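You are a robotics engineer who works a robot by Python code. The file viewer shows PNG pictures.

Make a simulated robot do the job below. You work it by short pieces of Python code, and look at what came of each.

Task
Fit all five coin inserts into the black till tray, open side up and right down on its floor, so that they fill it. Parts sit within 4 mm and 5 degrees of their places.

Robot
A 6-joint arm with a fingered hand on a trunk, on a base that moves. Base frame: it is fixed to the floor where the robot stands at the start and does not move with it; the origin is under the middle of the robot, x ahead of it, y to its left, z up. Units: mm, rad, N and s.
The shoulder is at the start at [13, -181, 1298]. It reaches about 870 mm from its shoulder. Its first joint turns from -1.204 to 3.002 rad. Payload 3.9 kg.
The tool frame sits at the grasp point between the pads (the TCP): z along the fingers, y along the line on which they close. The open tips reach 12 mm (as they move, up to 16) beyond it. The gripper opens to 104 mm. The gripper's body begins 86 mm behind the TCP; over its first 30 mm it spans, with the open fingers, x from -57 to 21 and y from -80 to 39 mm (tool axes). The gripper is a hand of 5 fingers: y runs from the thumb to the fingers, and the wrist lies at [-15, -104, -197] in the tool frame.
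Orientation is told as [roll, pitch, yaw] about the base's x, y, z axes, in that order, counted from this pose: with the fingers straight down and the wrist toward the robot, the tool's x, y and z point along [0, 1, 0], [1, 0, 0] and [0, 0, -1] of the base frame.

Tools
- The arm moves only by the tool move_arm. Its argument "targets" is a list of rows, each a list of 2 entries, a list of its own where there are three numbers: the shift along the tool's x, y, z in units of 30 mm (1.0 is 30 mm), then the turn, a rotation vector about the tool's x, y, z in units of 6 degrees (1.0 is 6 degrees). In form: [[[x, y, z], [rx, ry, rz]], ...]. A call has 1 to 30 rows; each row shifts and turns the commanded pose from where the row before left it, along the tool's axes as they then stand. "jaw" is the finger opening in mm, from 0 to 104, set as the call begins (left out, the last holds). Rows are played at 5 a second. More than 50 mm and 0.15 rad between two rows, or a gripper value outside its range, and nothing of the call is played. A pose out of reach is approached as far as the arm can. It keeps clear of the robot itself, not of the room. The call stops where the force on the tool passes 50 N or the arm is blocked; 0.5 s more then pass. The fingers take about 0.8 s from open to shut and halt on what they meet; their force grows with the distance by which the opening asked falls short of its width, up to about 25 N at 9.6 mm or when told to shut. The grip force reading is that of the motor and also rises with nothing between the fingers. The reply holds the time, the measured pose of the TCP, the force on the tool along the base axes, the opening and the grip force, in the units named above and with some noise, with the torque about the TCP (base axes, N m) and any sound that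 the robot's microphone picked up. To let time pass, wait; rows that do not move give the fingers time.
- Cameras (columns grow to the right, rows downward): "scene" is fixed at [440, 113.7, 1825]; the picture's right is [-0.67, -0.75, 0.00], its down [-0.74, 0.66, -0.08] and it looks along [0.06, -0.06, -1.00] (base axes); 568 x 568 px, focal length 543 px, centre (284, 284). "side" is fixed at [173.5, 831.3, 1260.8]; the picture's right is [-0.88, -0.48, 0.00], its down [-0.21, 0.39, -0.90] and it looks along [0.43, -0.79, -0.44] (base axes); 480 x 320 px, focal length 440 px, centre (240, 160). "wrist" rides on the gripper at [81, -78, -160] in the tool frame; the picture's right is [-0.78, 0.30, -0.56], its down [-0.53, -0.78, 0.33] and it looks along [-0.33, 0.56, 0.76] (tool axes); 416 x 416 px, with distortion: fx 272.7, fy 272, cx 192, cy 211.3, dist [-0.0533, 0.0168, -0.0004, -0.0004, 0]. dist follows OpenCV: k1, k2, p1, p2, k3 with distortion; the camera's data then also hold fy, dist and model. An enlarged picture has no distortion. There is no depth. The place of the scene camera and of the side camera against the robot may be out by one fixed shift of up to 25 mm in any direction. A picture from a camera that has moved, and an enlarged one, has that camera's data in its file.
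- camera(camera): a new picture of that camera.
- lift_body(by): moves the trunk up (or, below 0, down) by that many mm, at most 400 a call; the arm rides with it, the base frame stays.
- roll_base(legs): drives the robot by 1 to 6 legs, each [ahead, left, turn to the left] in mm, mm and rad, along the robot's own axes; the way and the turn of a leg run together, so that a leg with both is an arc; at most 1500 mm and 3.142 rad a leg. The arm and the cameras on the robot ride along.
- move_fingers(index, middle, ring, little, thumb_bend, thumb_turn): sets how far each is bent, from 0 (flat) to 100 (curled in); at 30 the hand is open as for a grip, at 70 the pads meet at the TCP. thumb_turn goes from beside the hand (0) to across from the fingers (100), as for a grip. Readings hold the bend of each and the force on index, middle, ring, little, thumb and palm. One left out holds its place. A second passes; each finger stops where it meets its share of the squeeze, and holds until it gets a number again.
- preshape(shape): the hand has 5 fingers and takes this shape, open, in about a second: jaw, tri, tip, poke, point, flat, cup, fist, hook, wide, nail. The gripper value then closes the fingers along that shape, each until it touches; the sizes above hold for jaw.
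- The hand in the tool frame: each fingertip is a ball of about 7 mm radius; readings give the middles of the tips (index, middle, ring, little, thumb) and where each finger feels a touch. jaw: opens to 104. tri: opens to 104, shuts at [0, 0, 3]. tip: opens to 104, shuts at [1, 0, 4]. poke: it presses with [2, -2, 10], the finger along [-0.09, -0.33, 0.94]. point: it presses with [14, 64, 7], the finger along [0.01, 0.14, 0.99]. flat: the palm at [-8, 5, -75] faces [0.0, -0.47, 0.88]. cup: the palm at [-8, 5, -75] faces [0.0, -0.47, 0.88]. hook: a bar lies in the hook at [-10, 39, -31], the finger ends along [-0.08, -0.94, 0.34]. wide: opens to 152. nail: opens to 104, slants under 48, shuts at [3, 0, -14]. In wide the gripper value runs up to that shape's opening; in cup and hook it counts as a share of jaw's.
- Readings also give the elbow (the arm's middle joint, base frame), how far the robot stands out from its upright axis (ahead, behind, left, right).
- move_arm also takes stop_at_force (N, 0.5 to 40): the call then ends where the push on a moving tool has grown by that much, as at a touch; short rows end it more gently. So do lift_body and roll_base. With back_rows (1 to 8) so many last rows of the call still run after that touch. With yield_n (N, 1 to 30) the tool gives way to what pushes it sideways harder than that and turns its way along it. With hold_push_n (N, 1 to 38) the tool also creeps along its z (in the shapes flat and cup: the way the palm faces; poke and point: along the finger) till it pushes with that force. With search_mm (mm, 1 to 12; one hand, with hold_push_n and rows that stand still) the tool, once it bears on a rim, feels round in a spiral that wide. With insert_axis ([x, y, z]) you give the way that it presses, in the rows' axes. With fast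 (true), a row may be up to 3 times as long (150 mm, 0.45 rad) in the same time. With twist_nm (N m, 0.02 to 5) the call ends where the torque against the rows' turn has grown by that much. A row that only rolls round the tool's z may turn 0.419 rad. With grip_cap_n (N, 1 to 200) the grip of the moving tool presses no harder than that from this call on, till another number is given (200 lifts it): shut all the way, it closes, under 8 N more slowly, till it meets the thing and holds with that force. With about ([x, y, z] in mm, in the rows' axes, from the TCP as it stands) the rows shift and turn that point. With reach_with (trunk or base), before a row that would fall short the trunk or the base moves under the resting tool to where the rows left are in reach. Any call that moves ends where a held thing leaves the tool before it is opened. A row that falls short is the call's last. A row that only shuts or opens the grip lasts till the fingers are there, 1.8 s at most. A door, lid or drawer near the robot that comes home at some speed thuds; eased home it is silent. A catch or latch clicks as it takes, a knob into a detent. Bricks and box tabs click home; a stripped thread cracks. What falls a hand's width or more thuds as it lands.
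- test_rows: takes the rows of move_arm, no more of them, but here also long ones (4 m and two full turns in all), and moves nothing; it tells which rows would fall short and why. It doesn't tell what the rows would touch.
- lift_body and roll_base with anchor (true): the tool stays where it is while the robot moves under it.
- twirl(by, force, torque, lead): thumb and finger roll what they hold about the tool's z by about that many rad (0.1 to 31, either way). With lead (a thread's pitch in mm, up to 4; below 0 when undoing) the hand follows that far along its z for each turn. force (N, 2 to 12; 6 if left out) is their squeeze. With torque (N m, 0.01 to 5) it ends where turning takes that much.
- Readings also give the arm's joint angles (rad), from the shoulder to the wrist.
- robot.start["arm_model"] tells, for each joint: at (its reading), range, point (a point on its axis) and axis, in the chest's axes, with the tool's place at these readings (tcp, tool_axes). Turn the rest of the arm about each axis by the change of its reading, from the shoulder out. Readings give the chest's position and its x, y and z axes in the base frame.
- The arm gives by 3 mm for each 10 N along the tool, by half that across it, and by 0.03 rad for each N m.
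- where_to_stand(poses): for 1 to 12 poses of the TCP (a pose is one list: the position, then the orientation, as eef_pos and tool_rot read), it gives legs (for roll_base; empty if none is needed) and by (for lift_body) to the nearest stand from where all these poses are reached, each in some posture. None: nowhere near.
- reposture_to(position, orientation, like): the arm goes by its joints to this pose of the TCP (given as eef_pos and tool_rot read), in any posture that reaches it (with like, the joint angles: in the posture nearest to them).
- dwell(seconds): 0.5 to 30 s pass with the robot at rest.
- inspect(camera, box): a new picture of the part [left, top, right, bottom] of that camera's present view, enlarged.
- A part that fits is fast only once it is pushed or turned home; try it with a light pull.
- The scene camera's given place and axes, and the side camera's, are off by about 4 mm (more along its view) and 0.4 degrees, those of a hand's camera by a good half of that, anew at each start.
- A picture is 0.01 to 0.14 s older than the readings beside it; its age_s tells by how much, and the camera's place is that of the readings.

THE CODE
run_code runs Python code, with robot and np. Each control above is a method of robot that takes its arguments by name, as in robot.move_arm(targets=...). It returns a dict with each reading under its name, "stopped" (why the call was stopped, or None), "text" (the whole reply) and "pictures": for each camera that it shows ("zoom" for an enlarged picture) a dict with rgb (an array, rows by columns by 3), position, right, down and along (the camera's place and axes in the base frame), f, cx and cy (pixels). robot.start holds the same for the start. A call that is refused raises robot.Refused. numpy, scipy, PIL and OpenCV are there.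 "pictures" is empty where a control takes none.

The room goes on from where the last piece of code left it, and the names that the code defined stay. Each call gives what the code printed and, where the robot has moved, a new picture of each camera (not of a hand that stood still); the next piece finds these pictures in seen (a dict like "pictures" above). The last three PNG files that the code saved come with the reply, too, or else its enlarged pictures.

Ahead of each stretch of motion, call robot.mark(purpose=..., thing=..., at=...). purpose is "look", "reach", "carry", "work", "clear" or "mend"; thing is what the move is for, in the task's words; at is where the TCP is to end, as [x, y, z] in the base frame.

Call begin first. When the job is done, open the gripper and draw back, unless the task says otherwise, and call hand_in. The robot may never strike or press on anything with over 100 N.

Request:
begin()

```text
The code runs in /workdir/runs/start0.
t: 0.0
eef_pos: [360.6, -318.9, 939.1]
tool_rot: [0.002, -0.001, 0.001]
contact_force: [0.8, -1.6, -0.4]
wrist_torque: [0.0, -0.02, 0.0]
width: 103.6
finger_force: 0.1
shape: jaw
bend: [30.0, 30.0, 30.0, 30.0, 30.0, 97.0]
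finger forces: [0.0, 0.0, 0.1, 0.0, 0.0, 0.1]
fingertips: [[5.8, 58.0, 3.9], [-10.8, 58.8, 3.2], [-28.0, 59.7, 0.7], [-42.7, 57.0, -18.8], [-0.3, -59.0, 1.2]]
joint angles: [-0.323, 0.775, 0.0, 2.36, 0.421, -1.265, 0.546]
elbow: [-34.6, -412.4, 1061.0]
trunk travel left (down, up): [-400.0, 57.0]
robot x, y, heading: [-4.4, 1.8, 0.003]
stands out: [437.0, 284.0, 284.0, 496.0]
chest position: [-28.7, -5.1, 1296.4]
chest axes: [[1.0, 0.0, -0.0094], [0.0, 1.0, 0.0032], [0.0094, -0.0032, 1.0]]
at 0 s; pictures: scene, wrist, side
```

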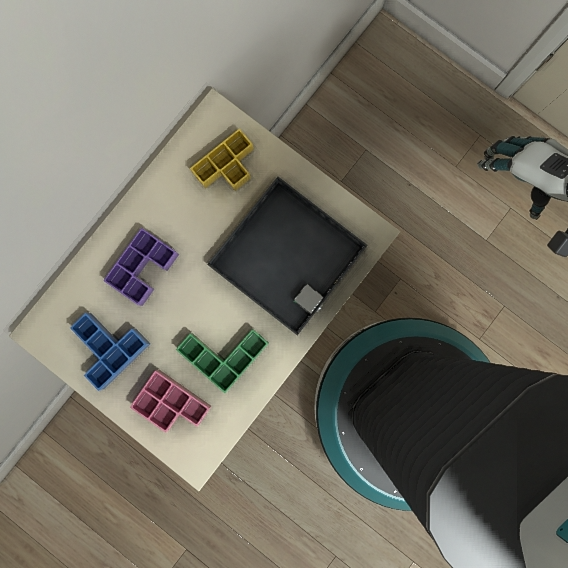

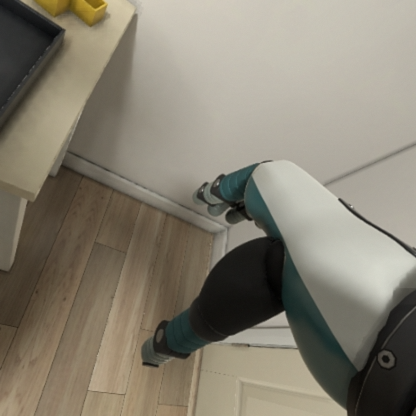

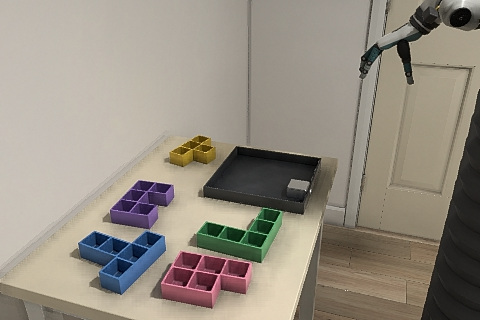

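```python
print(robot.start.keys())
for k,v in robot.start.items():
    if k not in ('pictures','text'): print(k, v)
for k,v in robot.start['pictures'].items():
    print(k, {a:(b if a!='rgb' else b.shape) for a,b in v.items()})
r1=robot.inspect(camera='scene', box=[190,160,380,350])
r2=robot.inspect(camera='scene', box=[60,290,280,450])
r3=robot.inspect(camera='scene', box=[90,110,290,310])
print(r1['text'])
print({a:(b if a!='rgb' else b.shape) for a,b in r1['pictures']['zoom'].items()})
```

```text
dict_keys(['stopped', 'text', 't', 'eef_pos', 'tool_rot', 'contact_force', 'wrist_torque', 'width', 'finger_force', 'shape', 'bend', 'finger forces', 'fingertips', 'joint angles', 'elbow', 'trunk travel left (down, up)', 'robot x, y, heading', 'stands out', 'chest position', 'chest axes', 'pictures', 'arm_model'])
stopped None
t 0.0
eef_pos [360.6, -318.9, 939.1]
tool_rot [0.002, -0.001, 0.001]
contact_force [0.8, -1.6, -0.4]
wrist_torque [0.0, -0.02, 0.0]
width 103.6
finger_force 0.1
shape jaw
bend [30.0, 30.0, 30.0, 30.0, 30.0, 97.0]
finger forces [0.0, 0.0, 0.1, 0.0, 0.0, 0.1]
fingertips [[5.8, 58.0, 3.9], [-10.8, 58.8, 3.2], [-28.0, 59.7, 0.7], [-42.7, 57.0, -18.8], [-0.3, -59.0, 1.2]]
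joint angles [-0.323, 0.775, 0.0, 2.36, 0.421, -1.265, 0.546]
elbow [-34.6, -412.4, 1061.0]
trunk travel left (down, up) [-400.0, 57.0]
robot x, y, heading [-4.4, 1.8, 0.003]
stands out [437.0, 284.0, 284.0, 496.0]
chest position [-28.7, -5.1, 1296.4]
chest axes [[1.0, 0.0, -0.0094], [0.0, 1.0, 0.0032], [0.0094, -0.0032, 1.0]]
arm_model {'at': [-0.32254, 0.77493, 0.0, 2.36003, 0.42097, -1.26606, 0.54699], 'range': [[-1.15192, 2.96706], [-0.40143, 2.56563], [0.0, 0.0], [0.03491, 2.51327], [-2.86234, 2.86234], [-2.00713, 2.00713], [-3.00197, 3.00197]], 'point': [[40.4, -107.4, 1.4], [40.4, -177.1, 1.6], [17.9, -246.8, -65.4], [-6.3, -409.4, -231.3], [89.5, -376.0, -227.4], [285.7, -326.1, -154.9], [319.3, -326.3, -198.5]], 'axis': [[0.0, -1.0, 0.0032], [-0.9483, 0.0011, 0.3173], [0.0, 0.0, 0.0], [0.222, -0.7123, 0.6658], [0.8289, 0.4975, 0.2558], [0.4124, -0.8524, 0.3213], [0.6093, -0.0041, -0.793]], 'slides': [False, False, False, False, False, False, False], 'tcp': [392.0, -312.1, -351.2], 'tool_axes': [[0.0, 1.0, -0.0052], [1.0, 0.0001, 0.0093], [0.0093, -0.0052, -0.9999]]}
scene {'position': array([ 440. ,  113.7, 1825. ]), 'right': array([-0.6663, -0.7457,  0.    ]), 'down': array([-0.7431,  0.6639, -0.0835]), 'along': array([ 0.0623, -0.0557, -0.9965]), 'f': 542.8, 'cx': 284.0, 'cy': 284.0, 'age_s': 0.06, 'rgb': (568, 568, 3)}
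wrist {'position': array([ 283.1, -237.5, 1099.4]), 'right': array([ 0.297 , -0.7759,  0.5565]), 'down': array([-0.776 , -0.5357, -0.3328]), 'along': array([ 0.5564, -0.333 , -0.7613]), 'f': 272.7, 'cx': 192.0, 'cy': 211.3, 'fy': 272.0, 'dist': array([-0.0533,  0.0168, -0.0004, -0.0004,  0.    ]), 'model': 'radial', 'age_s': 0.056, 'rgb': (416, 416, 3)}
side {'position': array([ 173.5,  831.3, 1260.8]), 'right': array([-0.8782, -0.4784,  0.    ]), 'down': array([-0.2127,  0.3904, -0.8958]), 'along': array([ 0.4285, -0.7866, -0.4445]), 'f': 439.6, 'cx': 240.0, 'cy': 160.0, 'age_s': 0.097, 'rgb': (320, 480, 3)}
2.99 times; it has an f, cx and cy of its own
{'position': array([ 440. ,  113.7, 1825. ]), 'right': array([-0.6663, -0.7457,  0.    ]), 'down': array([-0.7431,  0.6639, -0.0835]), 'along': array([ 0.0623, -0.0557, -0.9965]), 'f': 1622.7, 'cx': 281.0, 'cy': 370.7, 'age_s': 0.06, 'rgb': (568, 568, 3)}
at 0 s; pictures: 002_zoom.png, 003_zoom.png, 004_zoom.png
```

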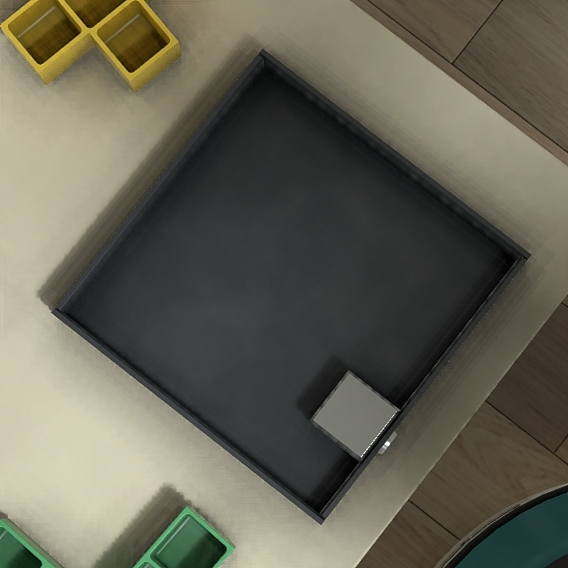

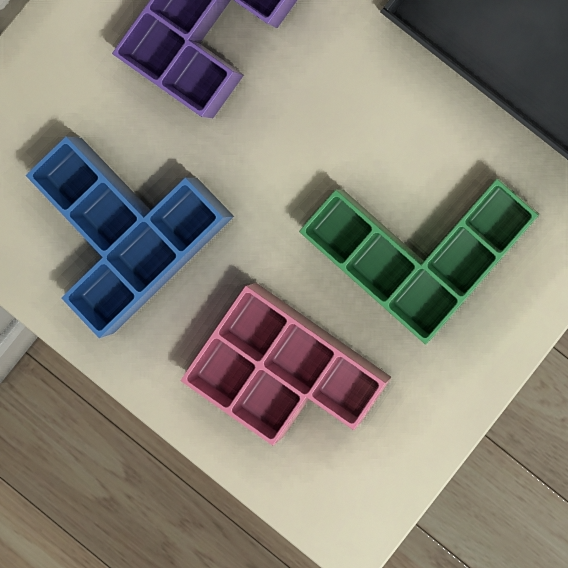

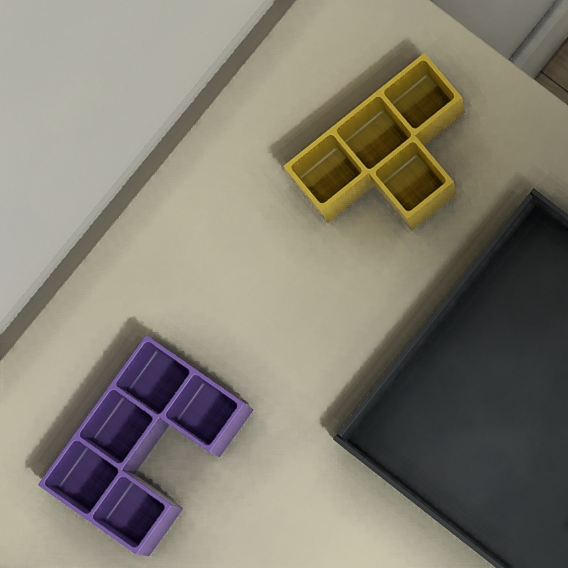

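```python
s1=robot.inspect(camera='side', box=[190,120,340,220])
s2=robot.inspect(camera='side', box=[70,200,250,320])
s3=robot.inspect(camera='side', box=[90,120,240,230])
for s in (s1,s2,s3): print({a:(b if a!='rgb' else b.shape) for a,b in s['pictures']['zoom'].items()})
```

```text
{'position': array([ 173.5,  831.3, 1260.8]), 'right': array([-0.8782, -0.4784,  0.    ]), 'down': array([-0.2127,  0.3904, -0.8958]), 'along': array([ 0.4285, -0.7866, -0.4445]), 'f': 1406.7, 'cx': 160.0, 'cy': 128.0, 'age_s': 0.097, 'rgb': (320, 480, 3)}
{'position': array([ 173.5,  831.3, 1260.8]), 'right': array([-0.8782, -0.4784,  0.    ]), 'down': array([-0.2127,  0.3904, -0.8958]), 'along': array([ 0.4285, -0.7866, -0.4445]), 'f': 1172.3, 'cx': 453.3, 'cy': -106.7, 'age_s': 0.097, 'rgb': (320, 480, 3)}
{'position': array([ 173.5,  831.3, 1260.8]), 'right': array([-0.8782, -0.4784,  0.    ]), 'down': array([-0.2127,  0.3904, -0.8958]), 'along': array([ 0.4285, -0.7866, -0.4445]), 'f': 1278.8, 'cx': 458.2, 'cy': 116.4, 'age_s': 0.097, 'rgb': (320, 480, 3)}
at 0 s; pictures: 005_zoom.png, 006_zoom.png, 007_zoom.png
```

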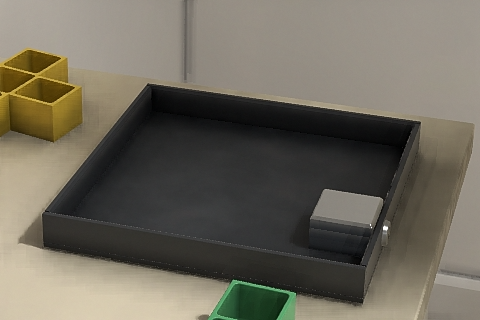

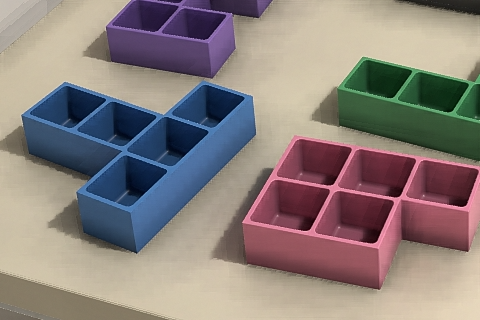

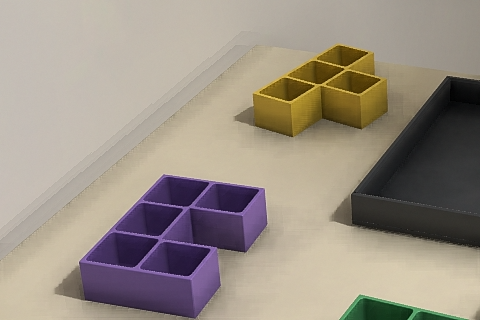

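```python
import cv2, pickle
from PIL import Image
def zoom(cam, box):
    return robot.inspect(camera=cam, box=box)['pictures']['zoom']
def ray(c,u,v):
    if 'dist' in c and c.get('dist') is not None:
        K=np.array([[c['f'],0,c['cx']],[0,c['fy'],c['cy']],[0,0,1]])
        x,y=cv2.undistortPoints(np.array([[[u,v]]],float),K,np.array(c['dist'],float))[0,0]
    else:
        x=(u-c['cx'])/c['f']; y=(v-c['cy'])/c['f']
    d=c['along']+x*c['right']+y*c['down']
    return d/np.linalg.norm(d)
def onz(c,u,v,z):
    d=ray(c,u,v); return c['position']+d*(z-c['position'][2])/d[2]
def proj(c,P):
    P=np.atleast_2d(P)-c['position']
    x=P@c['right']; y=P@c['down']; z=P@c['along']
    x=x/z;y=y/z
    if 'dist' in c and c.get('dist') is not None:
        k1,k2,p1,p2,k3=c['dist']; r2=x*x+y*y
        s=1+k1*r2+k2*r2*r2+k3*r2**3
        x,y=x*s+2*p1*x*y+p2*(r2+2*x*x), y*s+p1*(r2+2*y*y)+2*p2*x*y
        return np.c_[c['cx']+c['f']*x,c['cy']+c['fy']*y]
    return np.c_[c['cx']+c['f']*x,c['cy']+c['f']*y]
def tri(obs):
    A=np.zeros((3,3));b=np.zeros(3)
    for c,u,v in obs:
        d=ray(c,u,v);M=np.eye(3)-np.outer(d,d);A+=M;b+=M@c['position']
    P=np.linalg.solve(A,b)
    e=[np.linalg.norm(np.cross(P-c['position'],ray(c,u,v))) for c,u,v in obs]
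    return P,e
Z1=r1['pictures']['zoom'];Z2=r2['pictures']['zoom'];Z3=r3['pictures']['zoom']
S1=s1['pictures']['zoom'];S2=s2['pictures']['zoom'];S3=s3['pictures']['zoom']
for n,o in dict(trayFL=[(Z1,51,311),(S1,43,212)],trayNL=[(Z1,323,524),(S1,365,267)],trayNR=[(Z1,531,257),(S1,421,122)],trayFR=[(Z1,263,50),(S1,148,84)],
   pinkA=[(Z2,182,379),(S2,243,222)],pinkB=[(Z2,273,443),(S2,380,246)],pinkC=[(Z2,248,284),(S2,296,136)],blueA=[(Z2,62,297),(S2,77,190)],blueB=[(Z2,26,175),(S2,22,115)],
   purA=[(Z3,39,484),(S3,80,261)],purB=[(Z3,146,336),(S3,164,175)],yelA=[(Z3,284,167),(S3,253,93)]).items():
    print(n,*[np.round(x,1) for x in tri(o)])
SC={}
for n,(u,v) in dict(yel=(223,159),pur=(141,266),blu=(109,350),grn=(222,358),pnk=(170,400)).items():
    SC[n]=zoom('scene',[u-50,v-50,u+50,v+50])
SC['tray']=zoom('scene',[198,168,374,344])
SC['lock']=zoom('scene',[260,250,360,350])
```

```text
trayFL [635.3 142.  786.8] [3.3 3.3]
trayNL [418.1 102.5 786.8] [4.3 4.3]
trayNR [ 456.  -112.4  787.5] [4. 4.]
trayFR [673.1 -73.9 786.9] [4. 4.]
pinkA [527.7 427.8 787.5] [3.9 3.9]
pinkB [448.2 407.3 788.3] [3. 3.]
pinkC [547.8 347.3 786.6] [3.8 3.8]
blueA [630.9 454.8 789.1] [3.7 3.7]
blueB [716.7 417.4 788.5] [3.5 3.5]
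purA [743.3 311.1 789. ] [3.7 3.7]
purB [772.  191.3 789.4] [3.7 3.7]
yelA [797.9  44.4 791.2] [3.9 3.9]
at 0 s; pictures: 012_zoom.png, 013_zoom.png, 014_zoom.png
```

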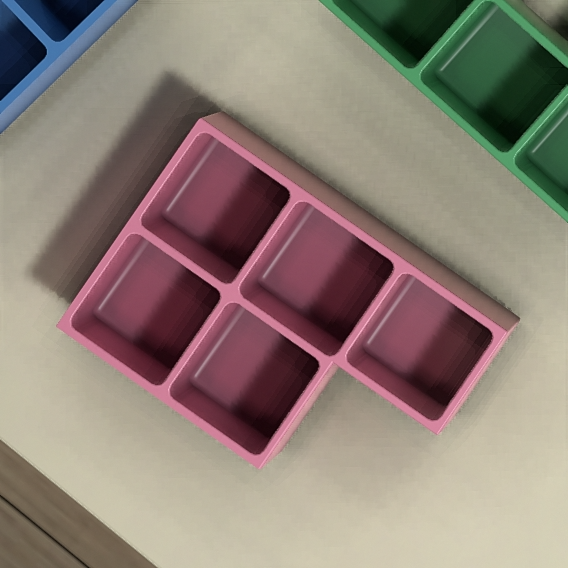

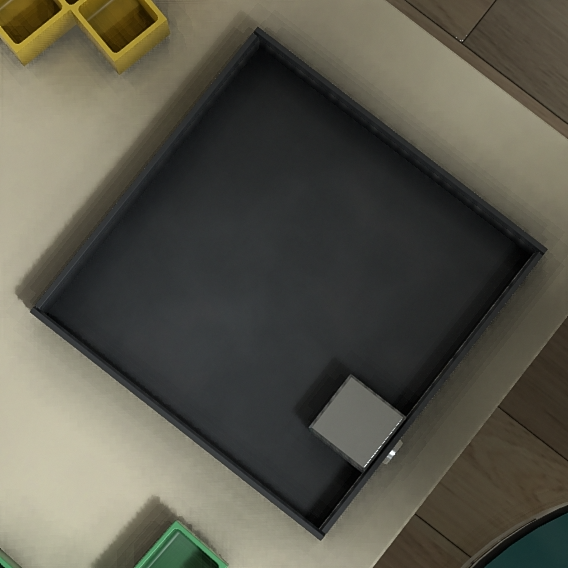

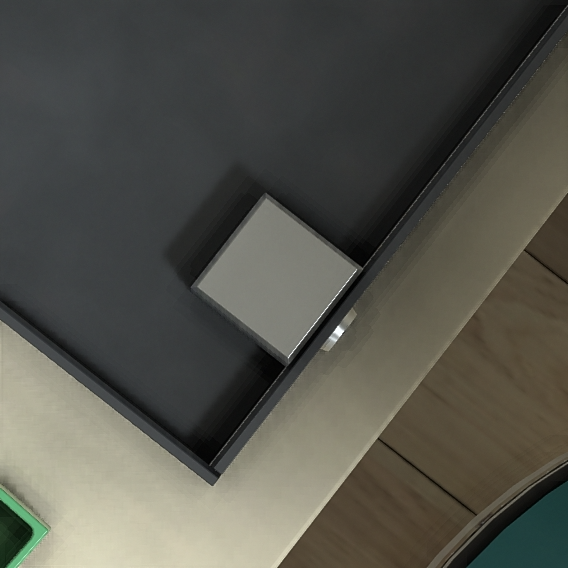

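```python
def save(n,a): Image.fromarray(np.ascontiguousarray(a).astype(np.uint8)).save(n)
save('a.png',np.vstack([np.hstack([SC['yel']['rgb'],SC['pur']['rgb']]),np.hstack([SC['blu']['rgb'],SC['grn']['rgb']])]))
# rectified top view
def topview(c,z,x0,x1,y0,y1,s=1.5):
    xs=np.arange(x1,x0,-1/s); ys=np.arange(y1,y0,-1/s)
    Y,X=np.meshgrid(ys,xs)
    uv=proj(c,np.c_[X.ravel(),Y.ravel(),np.full(X.size,z)]).astype(np.float32)
    return cv2.remap(c['rgb'],uv[:,0].reshape(X.shape),uv[:,1].reshape(X.shape),cv2.INTER_CUBIC)
save('b.png',topview(robot.start['pictures']['scene'],788,330,900,-220,560,1.4))
```

```text
at 0 s; pictures: a.png, b.png
```

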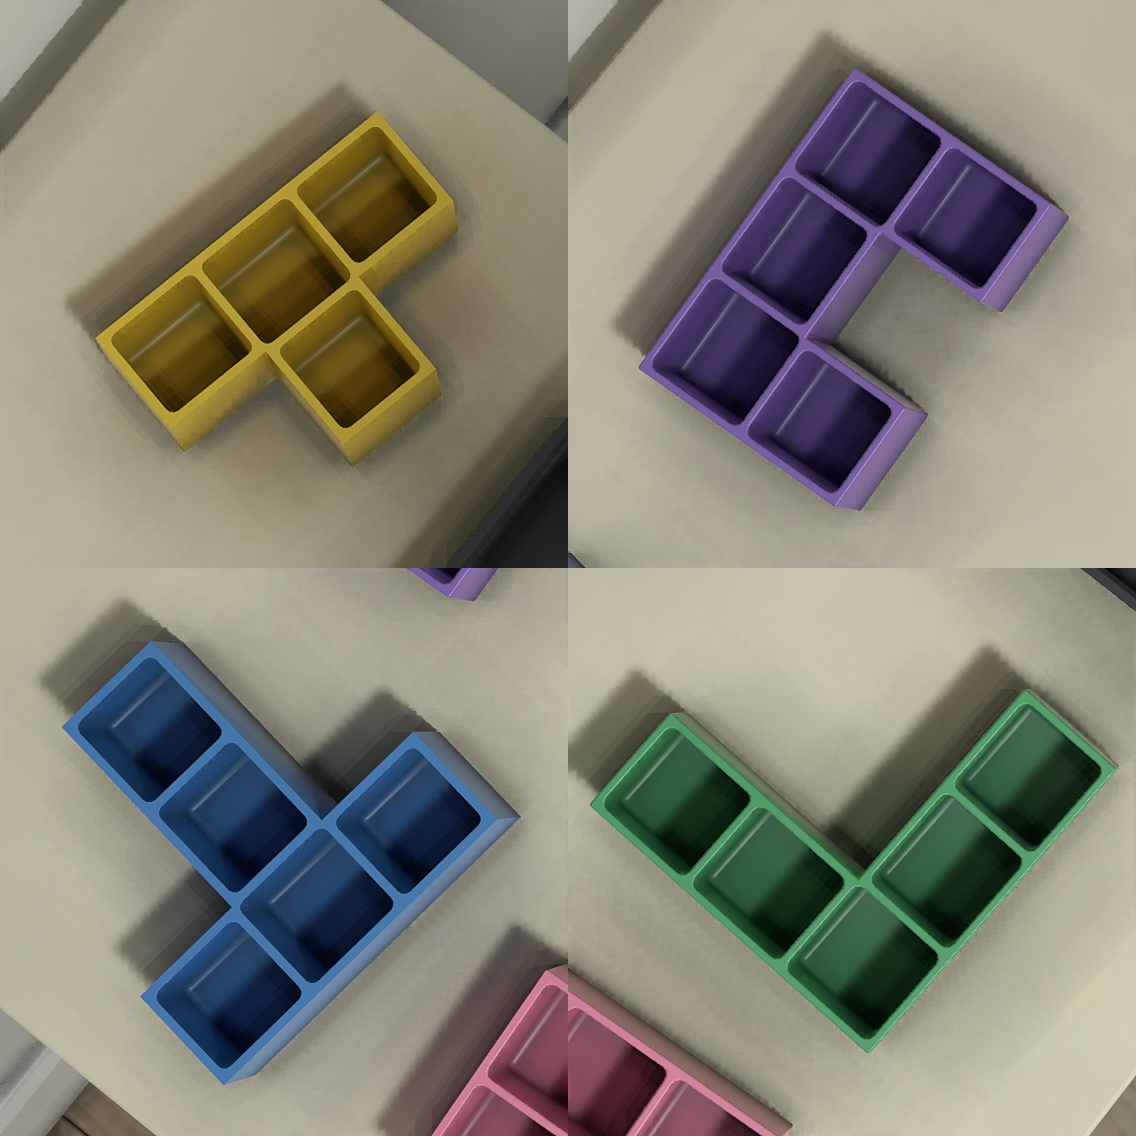

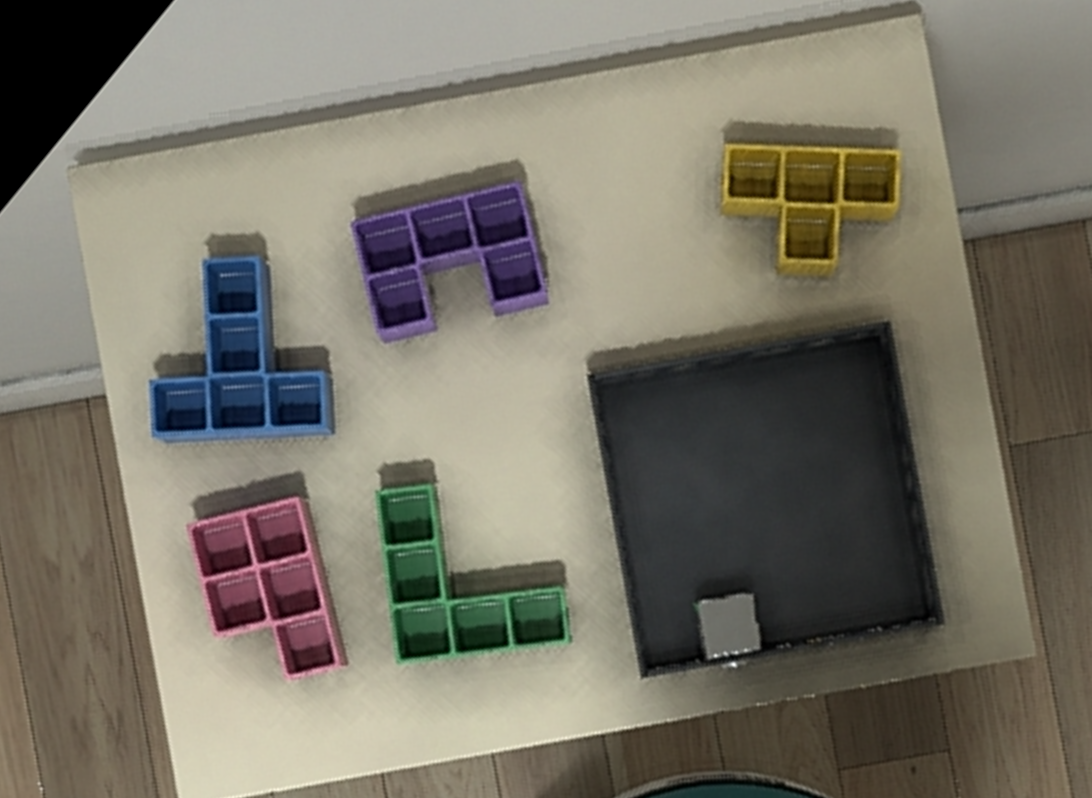

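```python
CELLS=dict(yel=[(0,-1),(0,0),(0,1),(-1,0)],pur=[(0,-1),(0,0),(0,1),(-1,-1),(-1,1)],blu=[(0,-1),(0,0),(0,1),(1,0),(2,0)],
 grn=[(0,0),(1,0),(2,0),(0,-1),(0,-2)],pnk=[(0,0),(1,0),(-1,0),(1,1),(0,1)])
def rot(c,k):
    for _ in range(k%4): c=(-c[1],c[0])
    return c
free={(i,j) for i in range(5) for j in range(5)}-{(0,3)}
sols=[]
def solve(free,left,cur):
    if not left: sols.append(dict(cur));return
    n=left[0]
    for k in range(4):
        for o in free:
            cs={(o[0]+rot(c,k)[0],o[1]+rot(c,k)[1]) for c in CELLS[n]}
            if cs<=free: solve(free-cs,left[1:],cur+[(n,(k,o,cs))])
solve(free,list(CELLS),[])
for s in sols:
    print({n:(v[0],v[1]) for n,v in s.items()})
    for i in range(4,-1,-1):
        print(' '.join(next((n for n,v in s.items() if (i,j) in v[2]),'###') for j in range(4,-1,-1)))
h1=zoom('scene',[468,110,568,270]); h2=zoom('side',[340,0,480,95])
save('a.png',h1['rgb']);save('b.png',h2['rgb'])
print(h1['rgb'].shape,h2['rgb'].shape)
```

```text
{'yel': (3, (2, 1)), 'pur': (0, (4, 1)), 'blu': (3, (1, 4)), 'grn': (1, (0, 0)), 'pnk': (0, (3, 3))}
pnk pnk pur pur pur
pnk pnk pur yel pur
blu pnk yel yel grn
blu blu blu yel grn
blu ### grn grn grn
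(568, 568, 3) (320, 480, 3)
at 0 s; pictures: a.png, b.png
```

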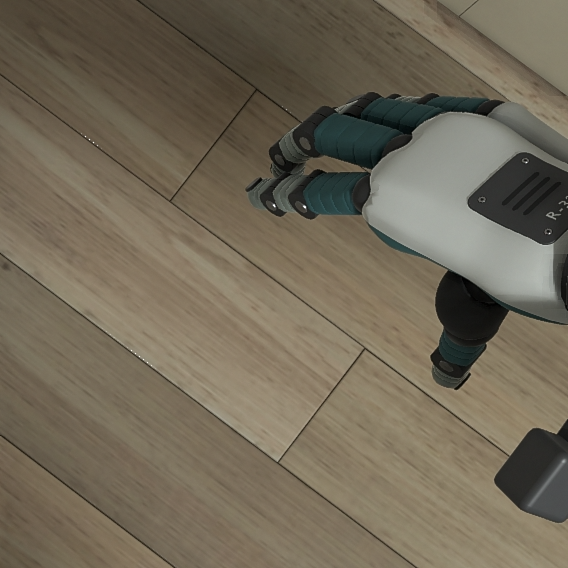

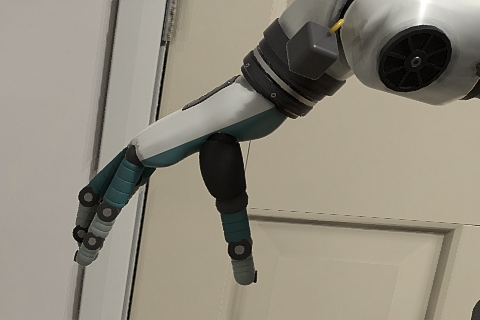

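```python
from scipy.optimize import least_squares
from scipy.ndimage import map_coordinates, gaussian_filter
from scipy.spatial.transform import Rotation as Rot
def Rz(a): c,s=np.cos(a),np.sin(a); return np.array([[c,-s,0],[s,c,0],[0,0,1]])
DIRS=[(1,0),(0,1),(-1,0),(0,-1)]
# samples: (cell i,j, dir, s along (fraction of pitch), kind) kind 0 pocket edge at outer wall,1 pocket edge at divider,2 outer edge
def samples(n,ns=7):
    out=[]
    cs=set(CELLS[n])
    for c in cs:
        for d in DIRS:
            nb=(c[0]+d[0],c[1]+d[1]) in cs
            for s in np.linspace(-.27,.27,ns):
                out.append((c[0],c[1],d[0],d[1],s,1 if nb else 0))
                if not nb: out.append((c[0],c[1],d[0],d[1],s*1.3,2))
    return np.array(out)
def locpts(S,G):
    p=G[0]; ins=np.array(G[1:4])[S[:,5].astype(int)]
    d=S[:,2:4]; t=np.c_[-d[:,1],d[:,0]]
    P=S[:,:2]*p+d*(p/2-ins)[:,None]+t*(S[:,4]*p)[:,None]
    return np.c_[P,np.zeros(len(P))],np.c_[t,np.zeros(len(P))],np.c_[d,np.zeros(len(P))]
def findedges(c,P,T,D,kinds,rng_mm=2.0,sig=0.8,minc=3):
    uv=proj(c,P); ut=proj(c,P+T)-uv; ud=proj(c,P+D)-uv
    ut/=np.linalg.norm(ut,axis=1)[:,None]; nn=np.c_[-ut[:,1],ut[:,0]]
    sc=(nn*ud).sum(1); nn*=np.sign(sc)[:,None]; sc=np.abs(sc)
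    im=gaussian_filter(c['rgb'].astype(float),(sig,sig,0))
    H,W=im.shape[:2]
    res=np.zeros_like(uv); ok=np.zeros(len(uv),bool); st=np.zeros(len(uv))
    for i in range(len(uv)):
        R=max(rng_mm*sc[i],1.5); o=np.arange(-R,R+.01,.25)
        if not(3+R<uv[i,0]<W-3-R and 3+R<uv[i,1]<H-3-R): continue
        pr=0
        for a in(-1.5,0,1.5):
            q=uv[i]+o[:,None]*nn[i]+a*ut[i]-0.5
            pr=pr+np.stack([map_coordinates(im[...,k],[q[:,1],q[:,0]],order=1) for k in range(3)],1)/3
        g=np.gradient(pr,axis=0)*4
        gg=g.mean(1) if kinds[i]<2 else np.linalg.norm(g,axis=1)/1.7
        gg=gaussian_filter(gg,1.5)
        k=np.argmax(gg)
        if k==0 or k==len(o)-1 or gg[k]<minc: continue
        dk=0.5*(gg[k-1]-gg[k+1])/(gg[k-1]-2*gg[k]+gg[k+1]-1e-9)
        res[i]=uv[i]+(o[k]+dk*.25)*nn[i]; ok[i]=True; st[i]=gg[k]
    return res,nn,ok,sc,st
POSE=dict(yel=[777,-20,788,np.radians(-1)],pur=[738,246,788,np.radians(13)],blu=[612,390,788,np.radians(2)],grn=[450,259,788,np.radians(6)],pnk=[482,351,788,np.radians(14)])
G=[42.,3.5,1.6,0.7]
def world(n,S,G,pose):
    P,T,D=locpts(S,G); R=Rz(pose[3]); return P@R.T+np.array(pose[:3]),T@R.T,D@R.T
def draw(c,P,col=(255,0,0),im=None,r=1,scale=1):
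    if im is None: im=cv2.resize(c['rgb'],None,fx=scale,fy=scale,interpolation=cv2.INTER_CUBIC) if scale!=1 else c['rgb'].copy()
    for u,v in proj(c,P): cv2.circle(im,(int((u*scale-.5)*16),int((v*scale-.5)*16)),r*16,col,-1,cv2.LINE_AA,4)
    return im
ims=[]
for n in CELLS:
    S=samples(n); pose=np.array(POSE[n],float); g=np.array(G)
    for it,rg in enumerate([4,3,2,1.5,1,1]):
        P,T,D=world(n,S,g,pose); e,nn,ok,sc,st=findedges(SC[n],P,T,D,S[:,5],rg)
        if it<3: ok&=S[:,5]<2
        def f(x):
            gg=x[3:] if it>=3 else g
            P,_,_=world(n,S,gg,[x[0],x[1],788,x[2]]); return (((proj(SC[n],P)-e)*nn).sum(1)/sc)[ok]
        r=least_squares(f,np.r_[pose[0],pose[1],pose[3],g],loss='soft_l1',f_scale=.2)
        pose[[0,1,3]]=r.x[:3]
        if it>=3:g=r.x[3:]
    POSE[n]=pose; print(n,np.round(pose[:3],2),np.degrees(pose[3]).round(2),g.round(2),ok.sum(),np.median(np.abs(r.fun)).round(3))
    ims.append(draw(SC[n],world(n,S,g,pose)[0]))
save('a.png',np.vstack([np.hstack(ims[:3]),np.hstack(ims[3:]+[ims[0]*0])]))
```

```text
yel [773.27 -19.64 788.  ] -2.07 [42.12  3.56  1.54  0.47] 176 0.022
pur [735.3  244.93 788.  ] 13.53 [42.07  3.35  1.35  0.8 ] 224 0.069
blu [610.45 390.45 788.  ] 2.79 [42.01  3.55  1.56  0.51] 224 0.03
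grn [447.23 259.47 788.  ] 7.1 [42.07  3.31  1.33  0.67] 224 0.053
pnk [478.75 351.78 788.  ] 13.96 [42.11  3.4   1.35  0.78] 203 0.056
at 0 s; pictures: a.png
```

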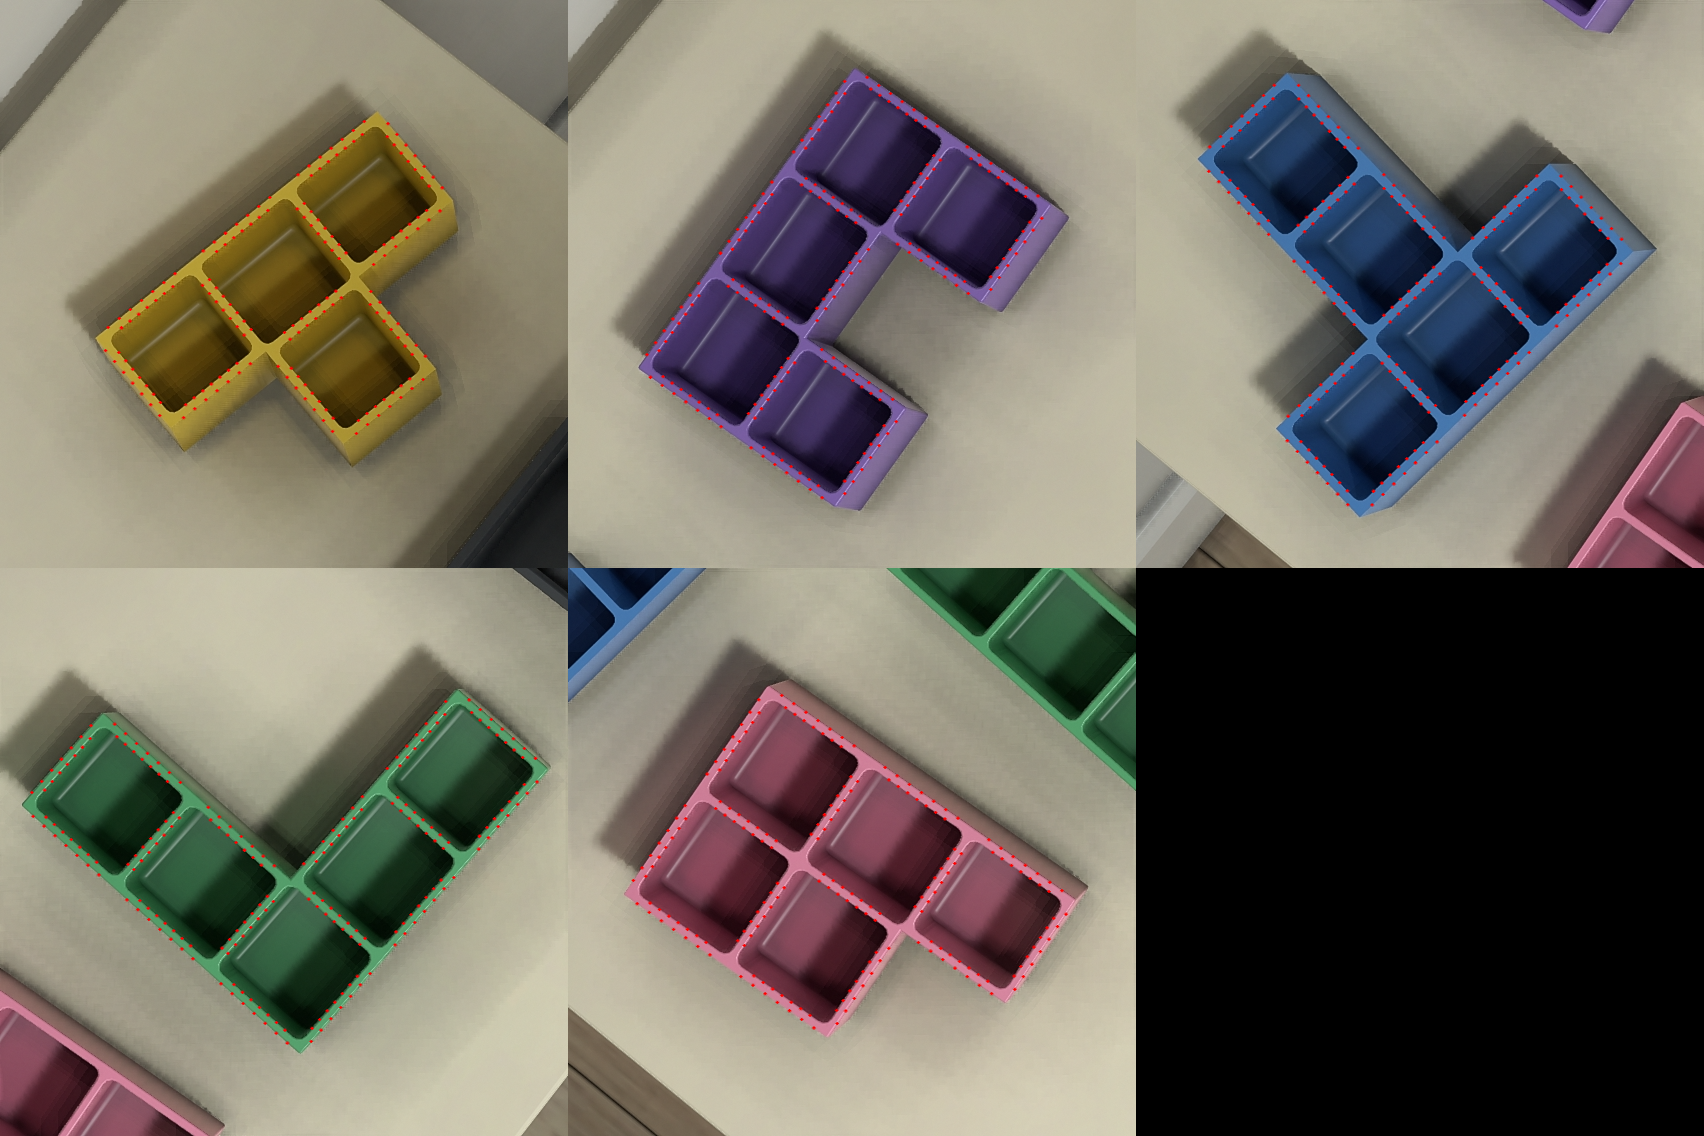

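```python
TS={}
for k,(u,v) in dict(FL=(230,262),FR=(280,200),NR=(345,246),NL=(297,310)).items():
    TS[k]=zoom('scene',[u-47,v-47,u+47,v+47])
def gam(a,g=0.55): return 255*(a/255.)**g
save('a.png',gam(np.vstack([np.hstack([TS['FL']['rgb'],TS['FR']['rgb']]),np.hstack([TS['NL']['rgb'],TS['NR']['rgb']])])))
SD={}
for k,(u,v) in dict(tFL=(232,182),tNL=(292,192),tFR=(250,160),tNR=(300,165),yel=(193,150),pur=(142,203),blu=(122,262),grn=(240,235),pnk=(207,279)).items():
    w=40 if k[0]=='t' or k=='yel' else 51
    SD[k]=zoom('side',[u-w,v-w*2/3,u+w,v+w*2/3])
save('b.png',cv2.resize(gam(np.vstack([np.hstack([SD['tFR']['rgb'],SD['tNR']['rgb']]),np.hstack([SD['tFL']['rgb'],SD['tNL']['rgb']])])),None,fx=1.5,fy=1.5,interpolation=cv2.INTER_CUBIC))
save('c.png',cv2.resize(np.vstack([np.hstack([SD['pur']['rgb'],SD['grn']['rgb']]),np.hstack([SD['blu']['rgb'],SD['pnk']['rgb']])]),None,fx=1.5,fy=1.5,interpolation=cv2.INTER_CUBIC))
```

```text
at 0 s; pictures: a.png, b.png, c.png
```

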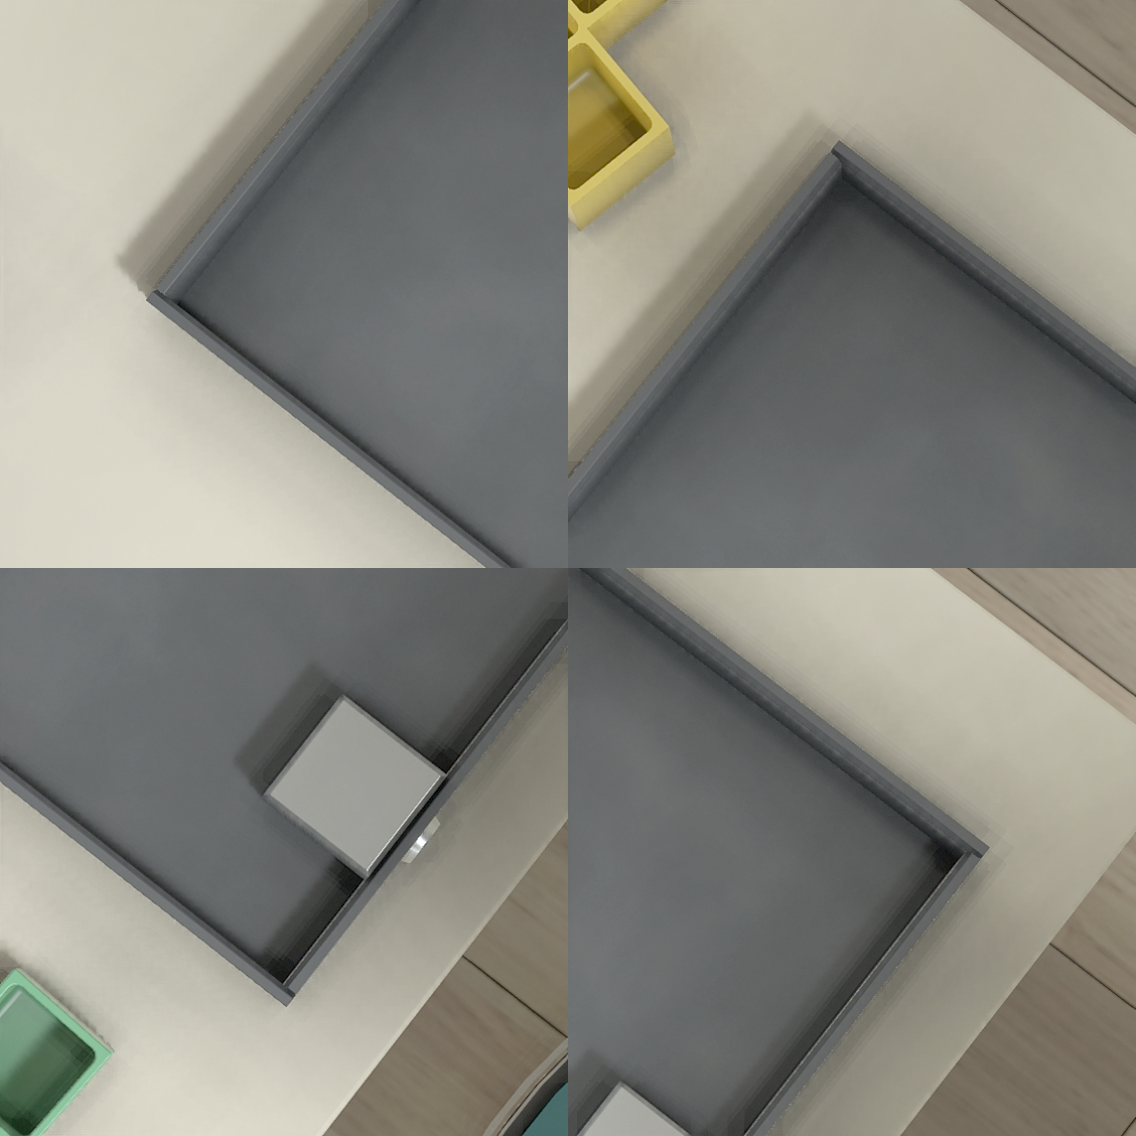

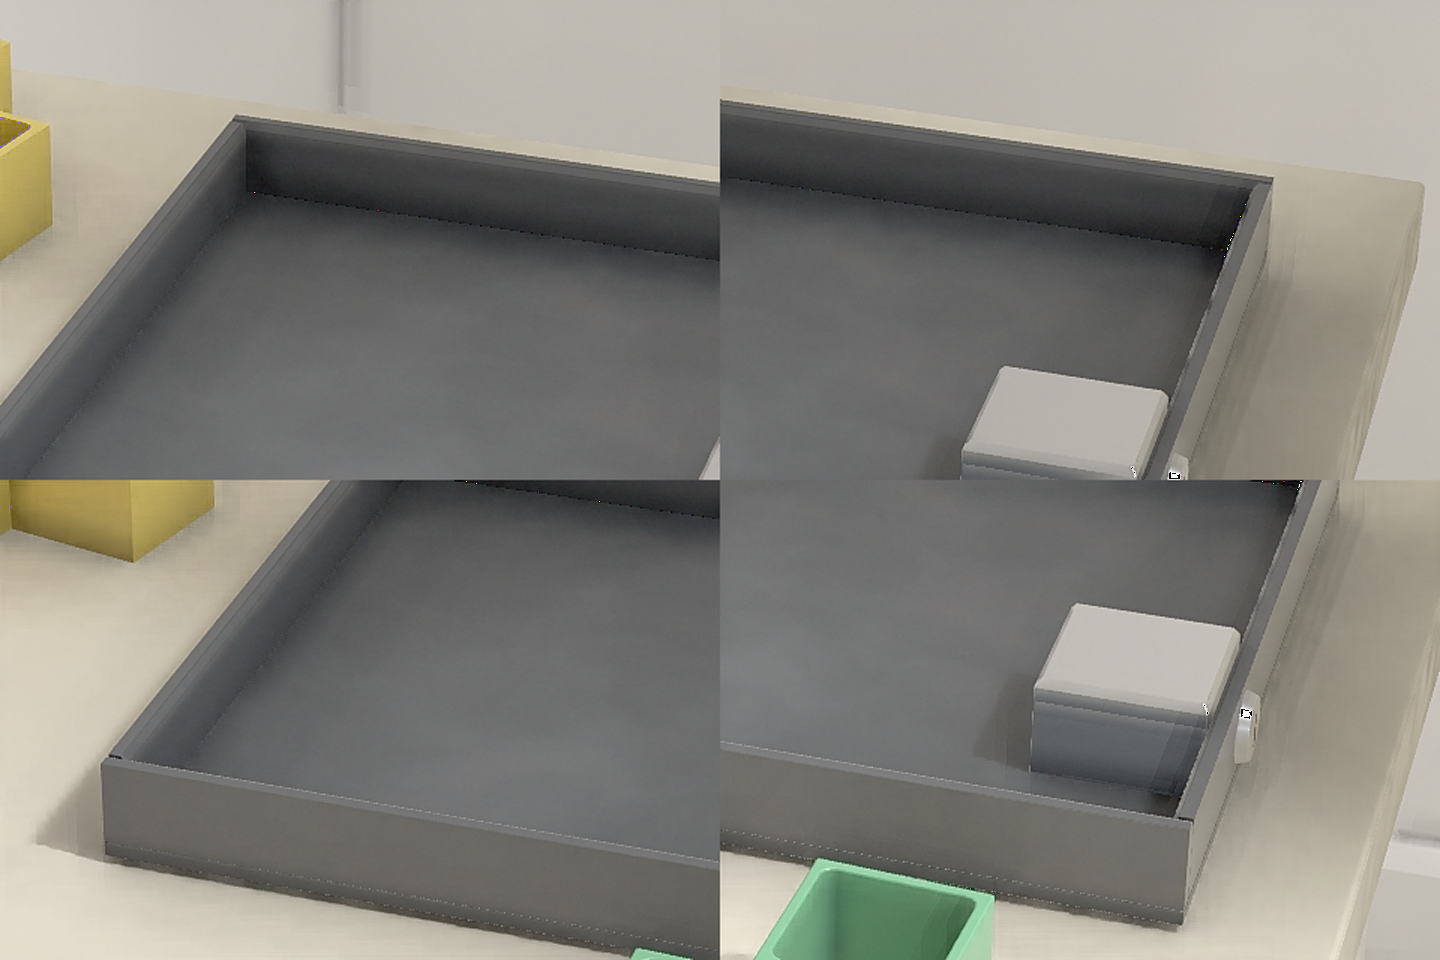

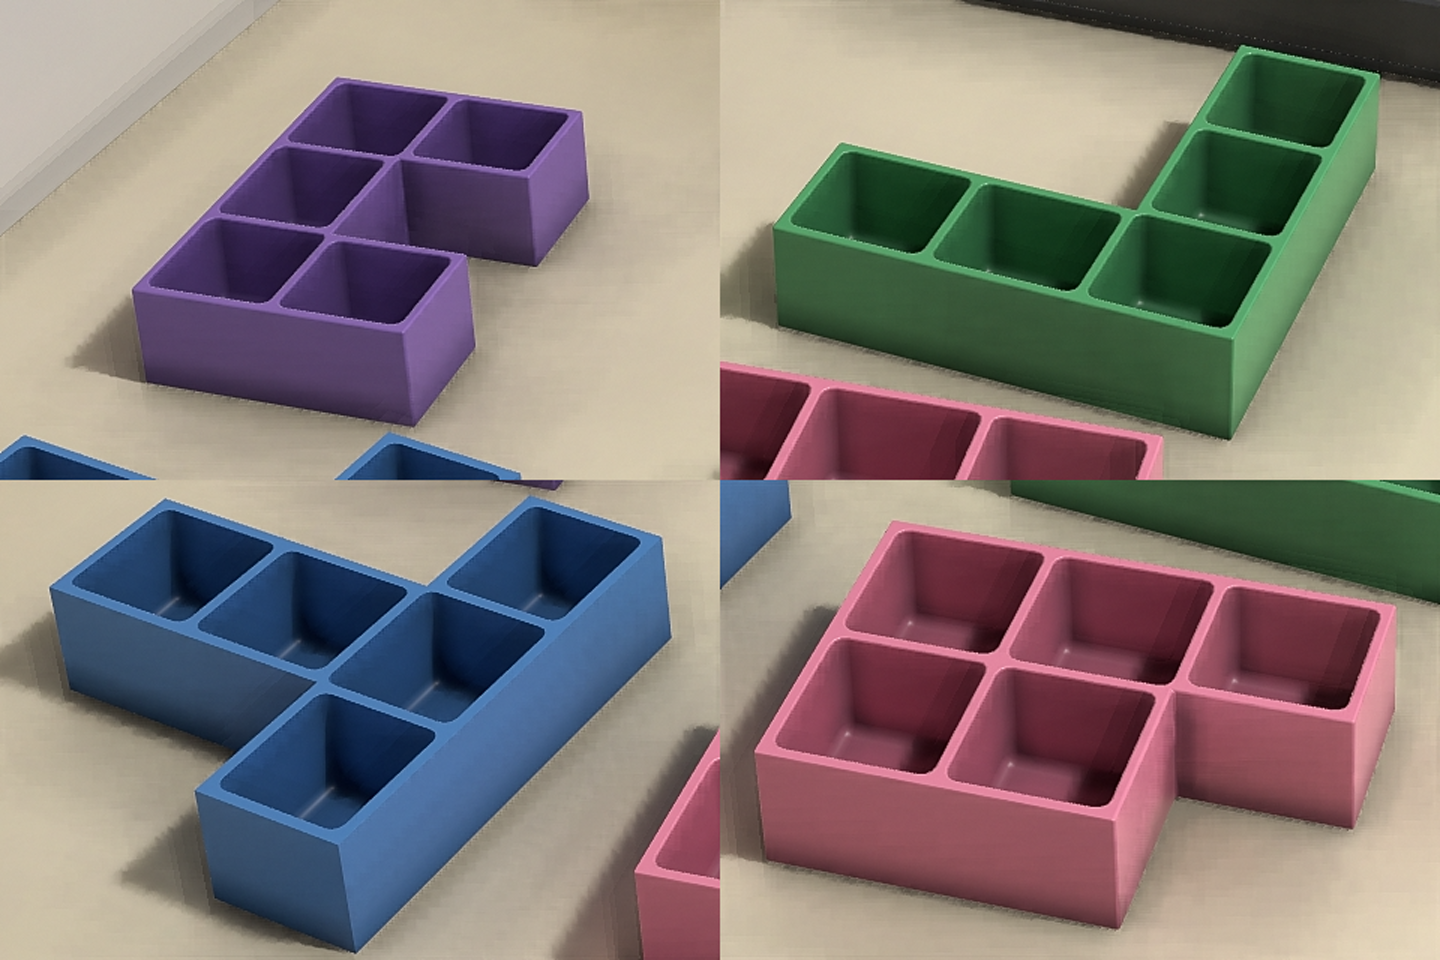

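```python
AM=robot.start['arm_model']
AT=np.array(AM['at']);AP=np.array(AM['point']);AX=np.array(AM['axis']);RG=np.array(AM['range'])
ACT=[0,1,3,4,5,6]
R0=np.array([[0,1,0],[1,0,0],[0,0,-1.]]).T
def toolR(rpy): return Rot.from_euler('xyz',rpy).as_matrix()@R0
def rpy_of(R): return Rot.from_matrix(R@R0.T).as_euler('xyz')
def fk(q,full=False):
    R=np.eye(3);t=np.zeros(3);pts=[];axs=[]
    for k in ACT:
        a=AX[k]/np.linalg.norm(AX[k]); pts.append(R@AP[k]+t); axs.append(R@a)
        Rk=Rot.from_rotvec(a*(q[k]-AT[k])).as_matrix(); tk=AP[k]-Rk@AP[k]
        t=R@tk+t; R=R@Rk
    p=R@np.array(AM['tcp'])+t; Rt=R@np.array(AM['tool_axes']).T
    return (p,Rt,np.array(pts),np.array(axs)) if full else (p,Rt)
def ik(p,Rt,q0,n=40):
    q=np.array(q0,float)
    for _ in range(n):
        pp,RR,pts,axs=fk(q,True)
        e=np.r_[(p-pp)/300,Rot.from_matrix(Rt@RR.T).as_rotvec()]
        if np.linalg.norm(e)<1e-4:break
        J=np.r_[np.cross(axs,pp-pts).T/300,axs.T]
        dq=np.linalg.solve(J.T@J+1e-3*np.eye(6),J.T@e); dq*=min(1,.4/np.abs(dq).max())
        q[ACT]=np.clip(q[ACT]+dq,RG[ACT,0],RG[ACT,1])
    return q,np.linalg.norm(e),np.linalg.svd(J)[1][-1] if 'J' in dir() else 1
sc0=robot.start['pictures']['scene']
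for n,(u,v) in dict(NR=(401,232),FR=(211,87),FL=(9,334),NL=(199,490)).items(): print(n,onz(sc0,u,v,758).round(0))
print('base edge',onz(sc0,316,420,250).round(0))
D=np.radians
def P(x,y,z,yaw): return [x,y,z,0,0,D(yaw)]
A=[P(735,245,780,13),P(590,-10,780,10),P(480,360,780,14),P(590,70,780,10),P(640,390,780,3),P(500,70,780,-80),P(765,-20,780,88),P(550,-30,780,10),P(480,260,780,7),P(470,-40,780,100)]
for poses in (A,A[:4]):
    try: print(robot.where_to_stand(poses=poses)['text'])
    except Exception as e: print('ERR',e)
```

```text
NR [ 429. -189.  758.]
FR [ 906. -103.  758.]
FL [792. 521. 758.]
NL [320. 439. 758.]
base edge [187. 217. 250.]
legs: None
by: None
legs: [[75.0, 75.0, 0.0], [0.0, 0.0, 1.047]]
by: 0.0
at 0 s; pictures: scene, wrist, side
```

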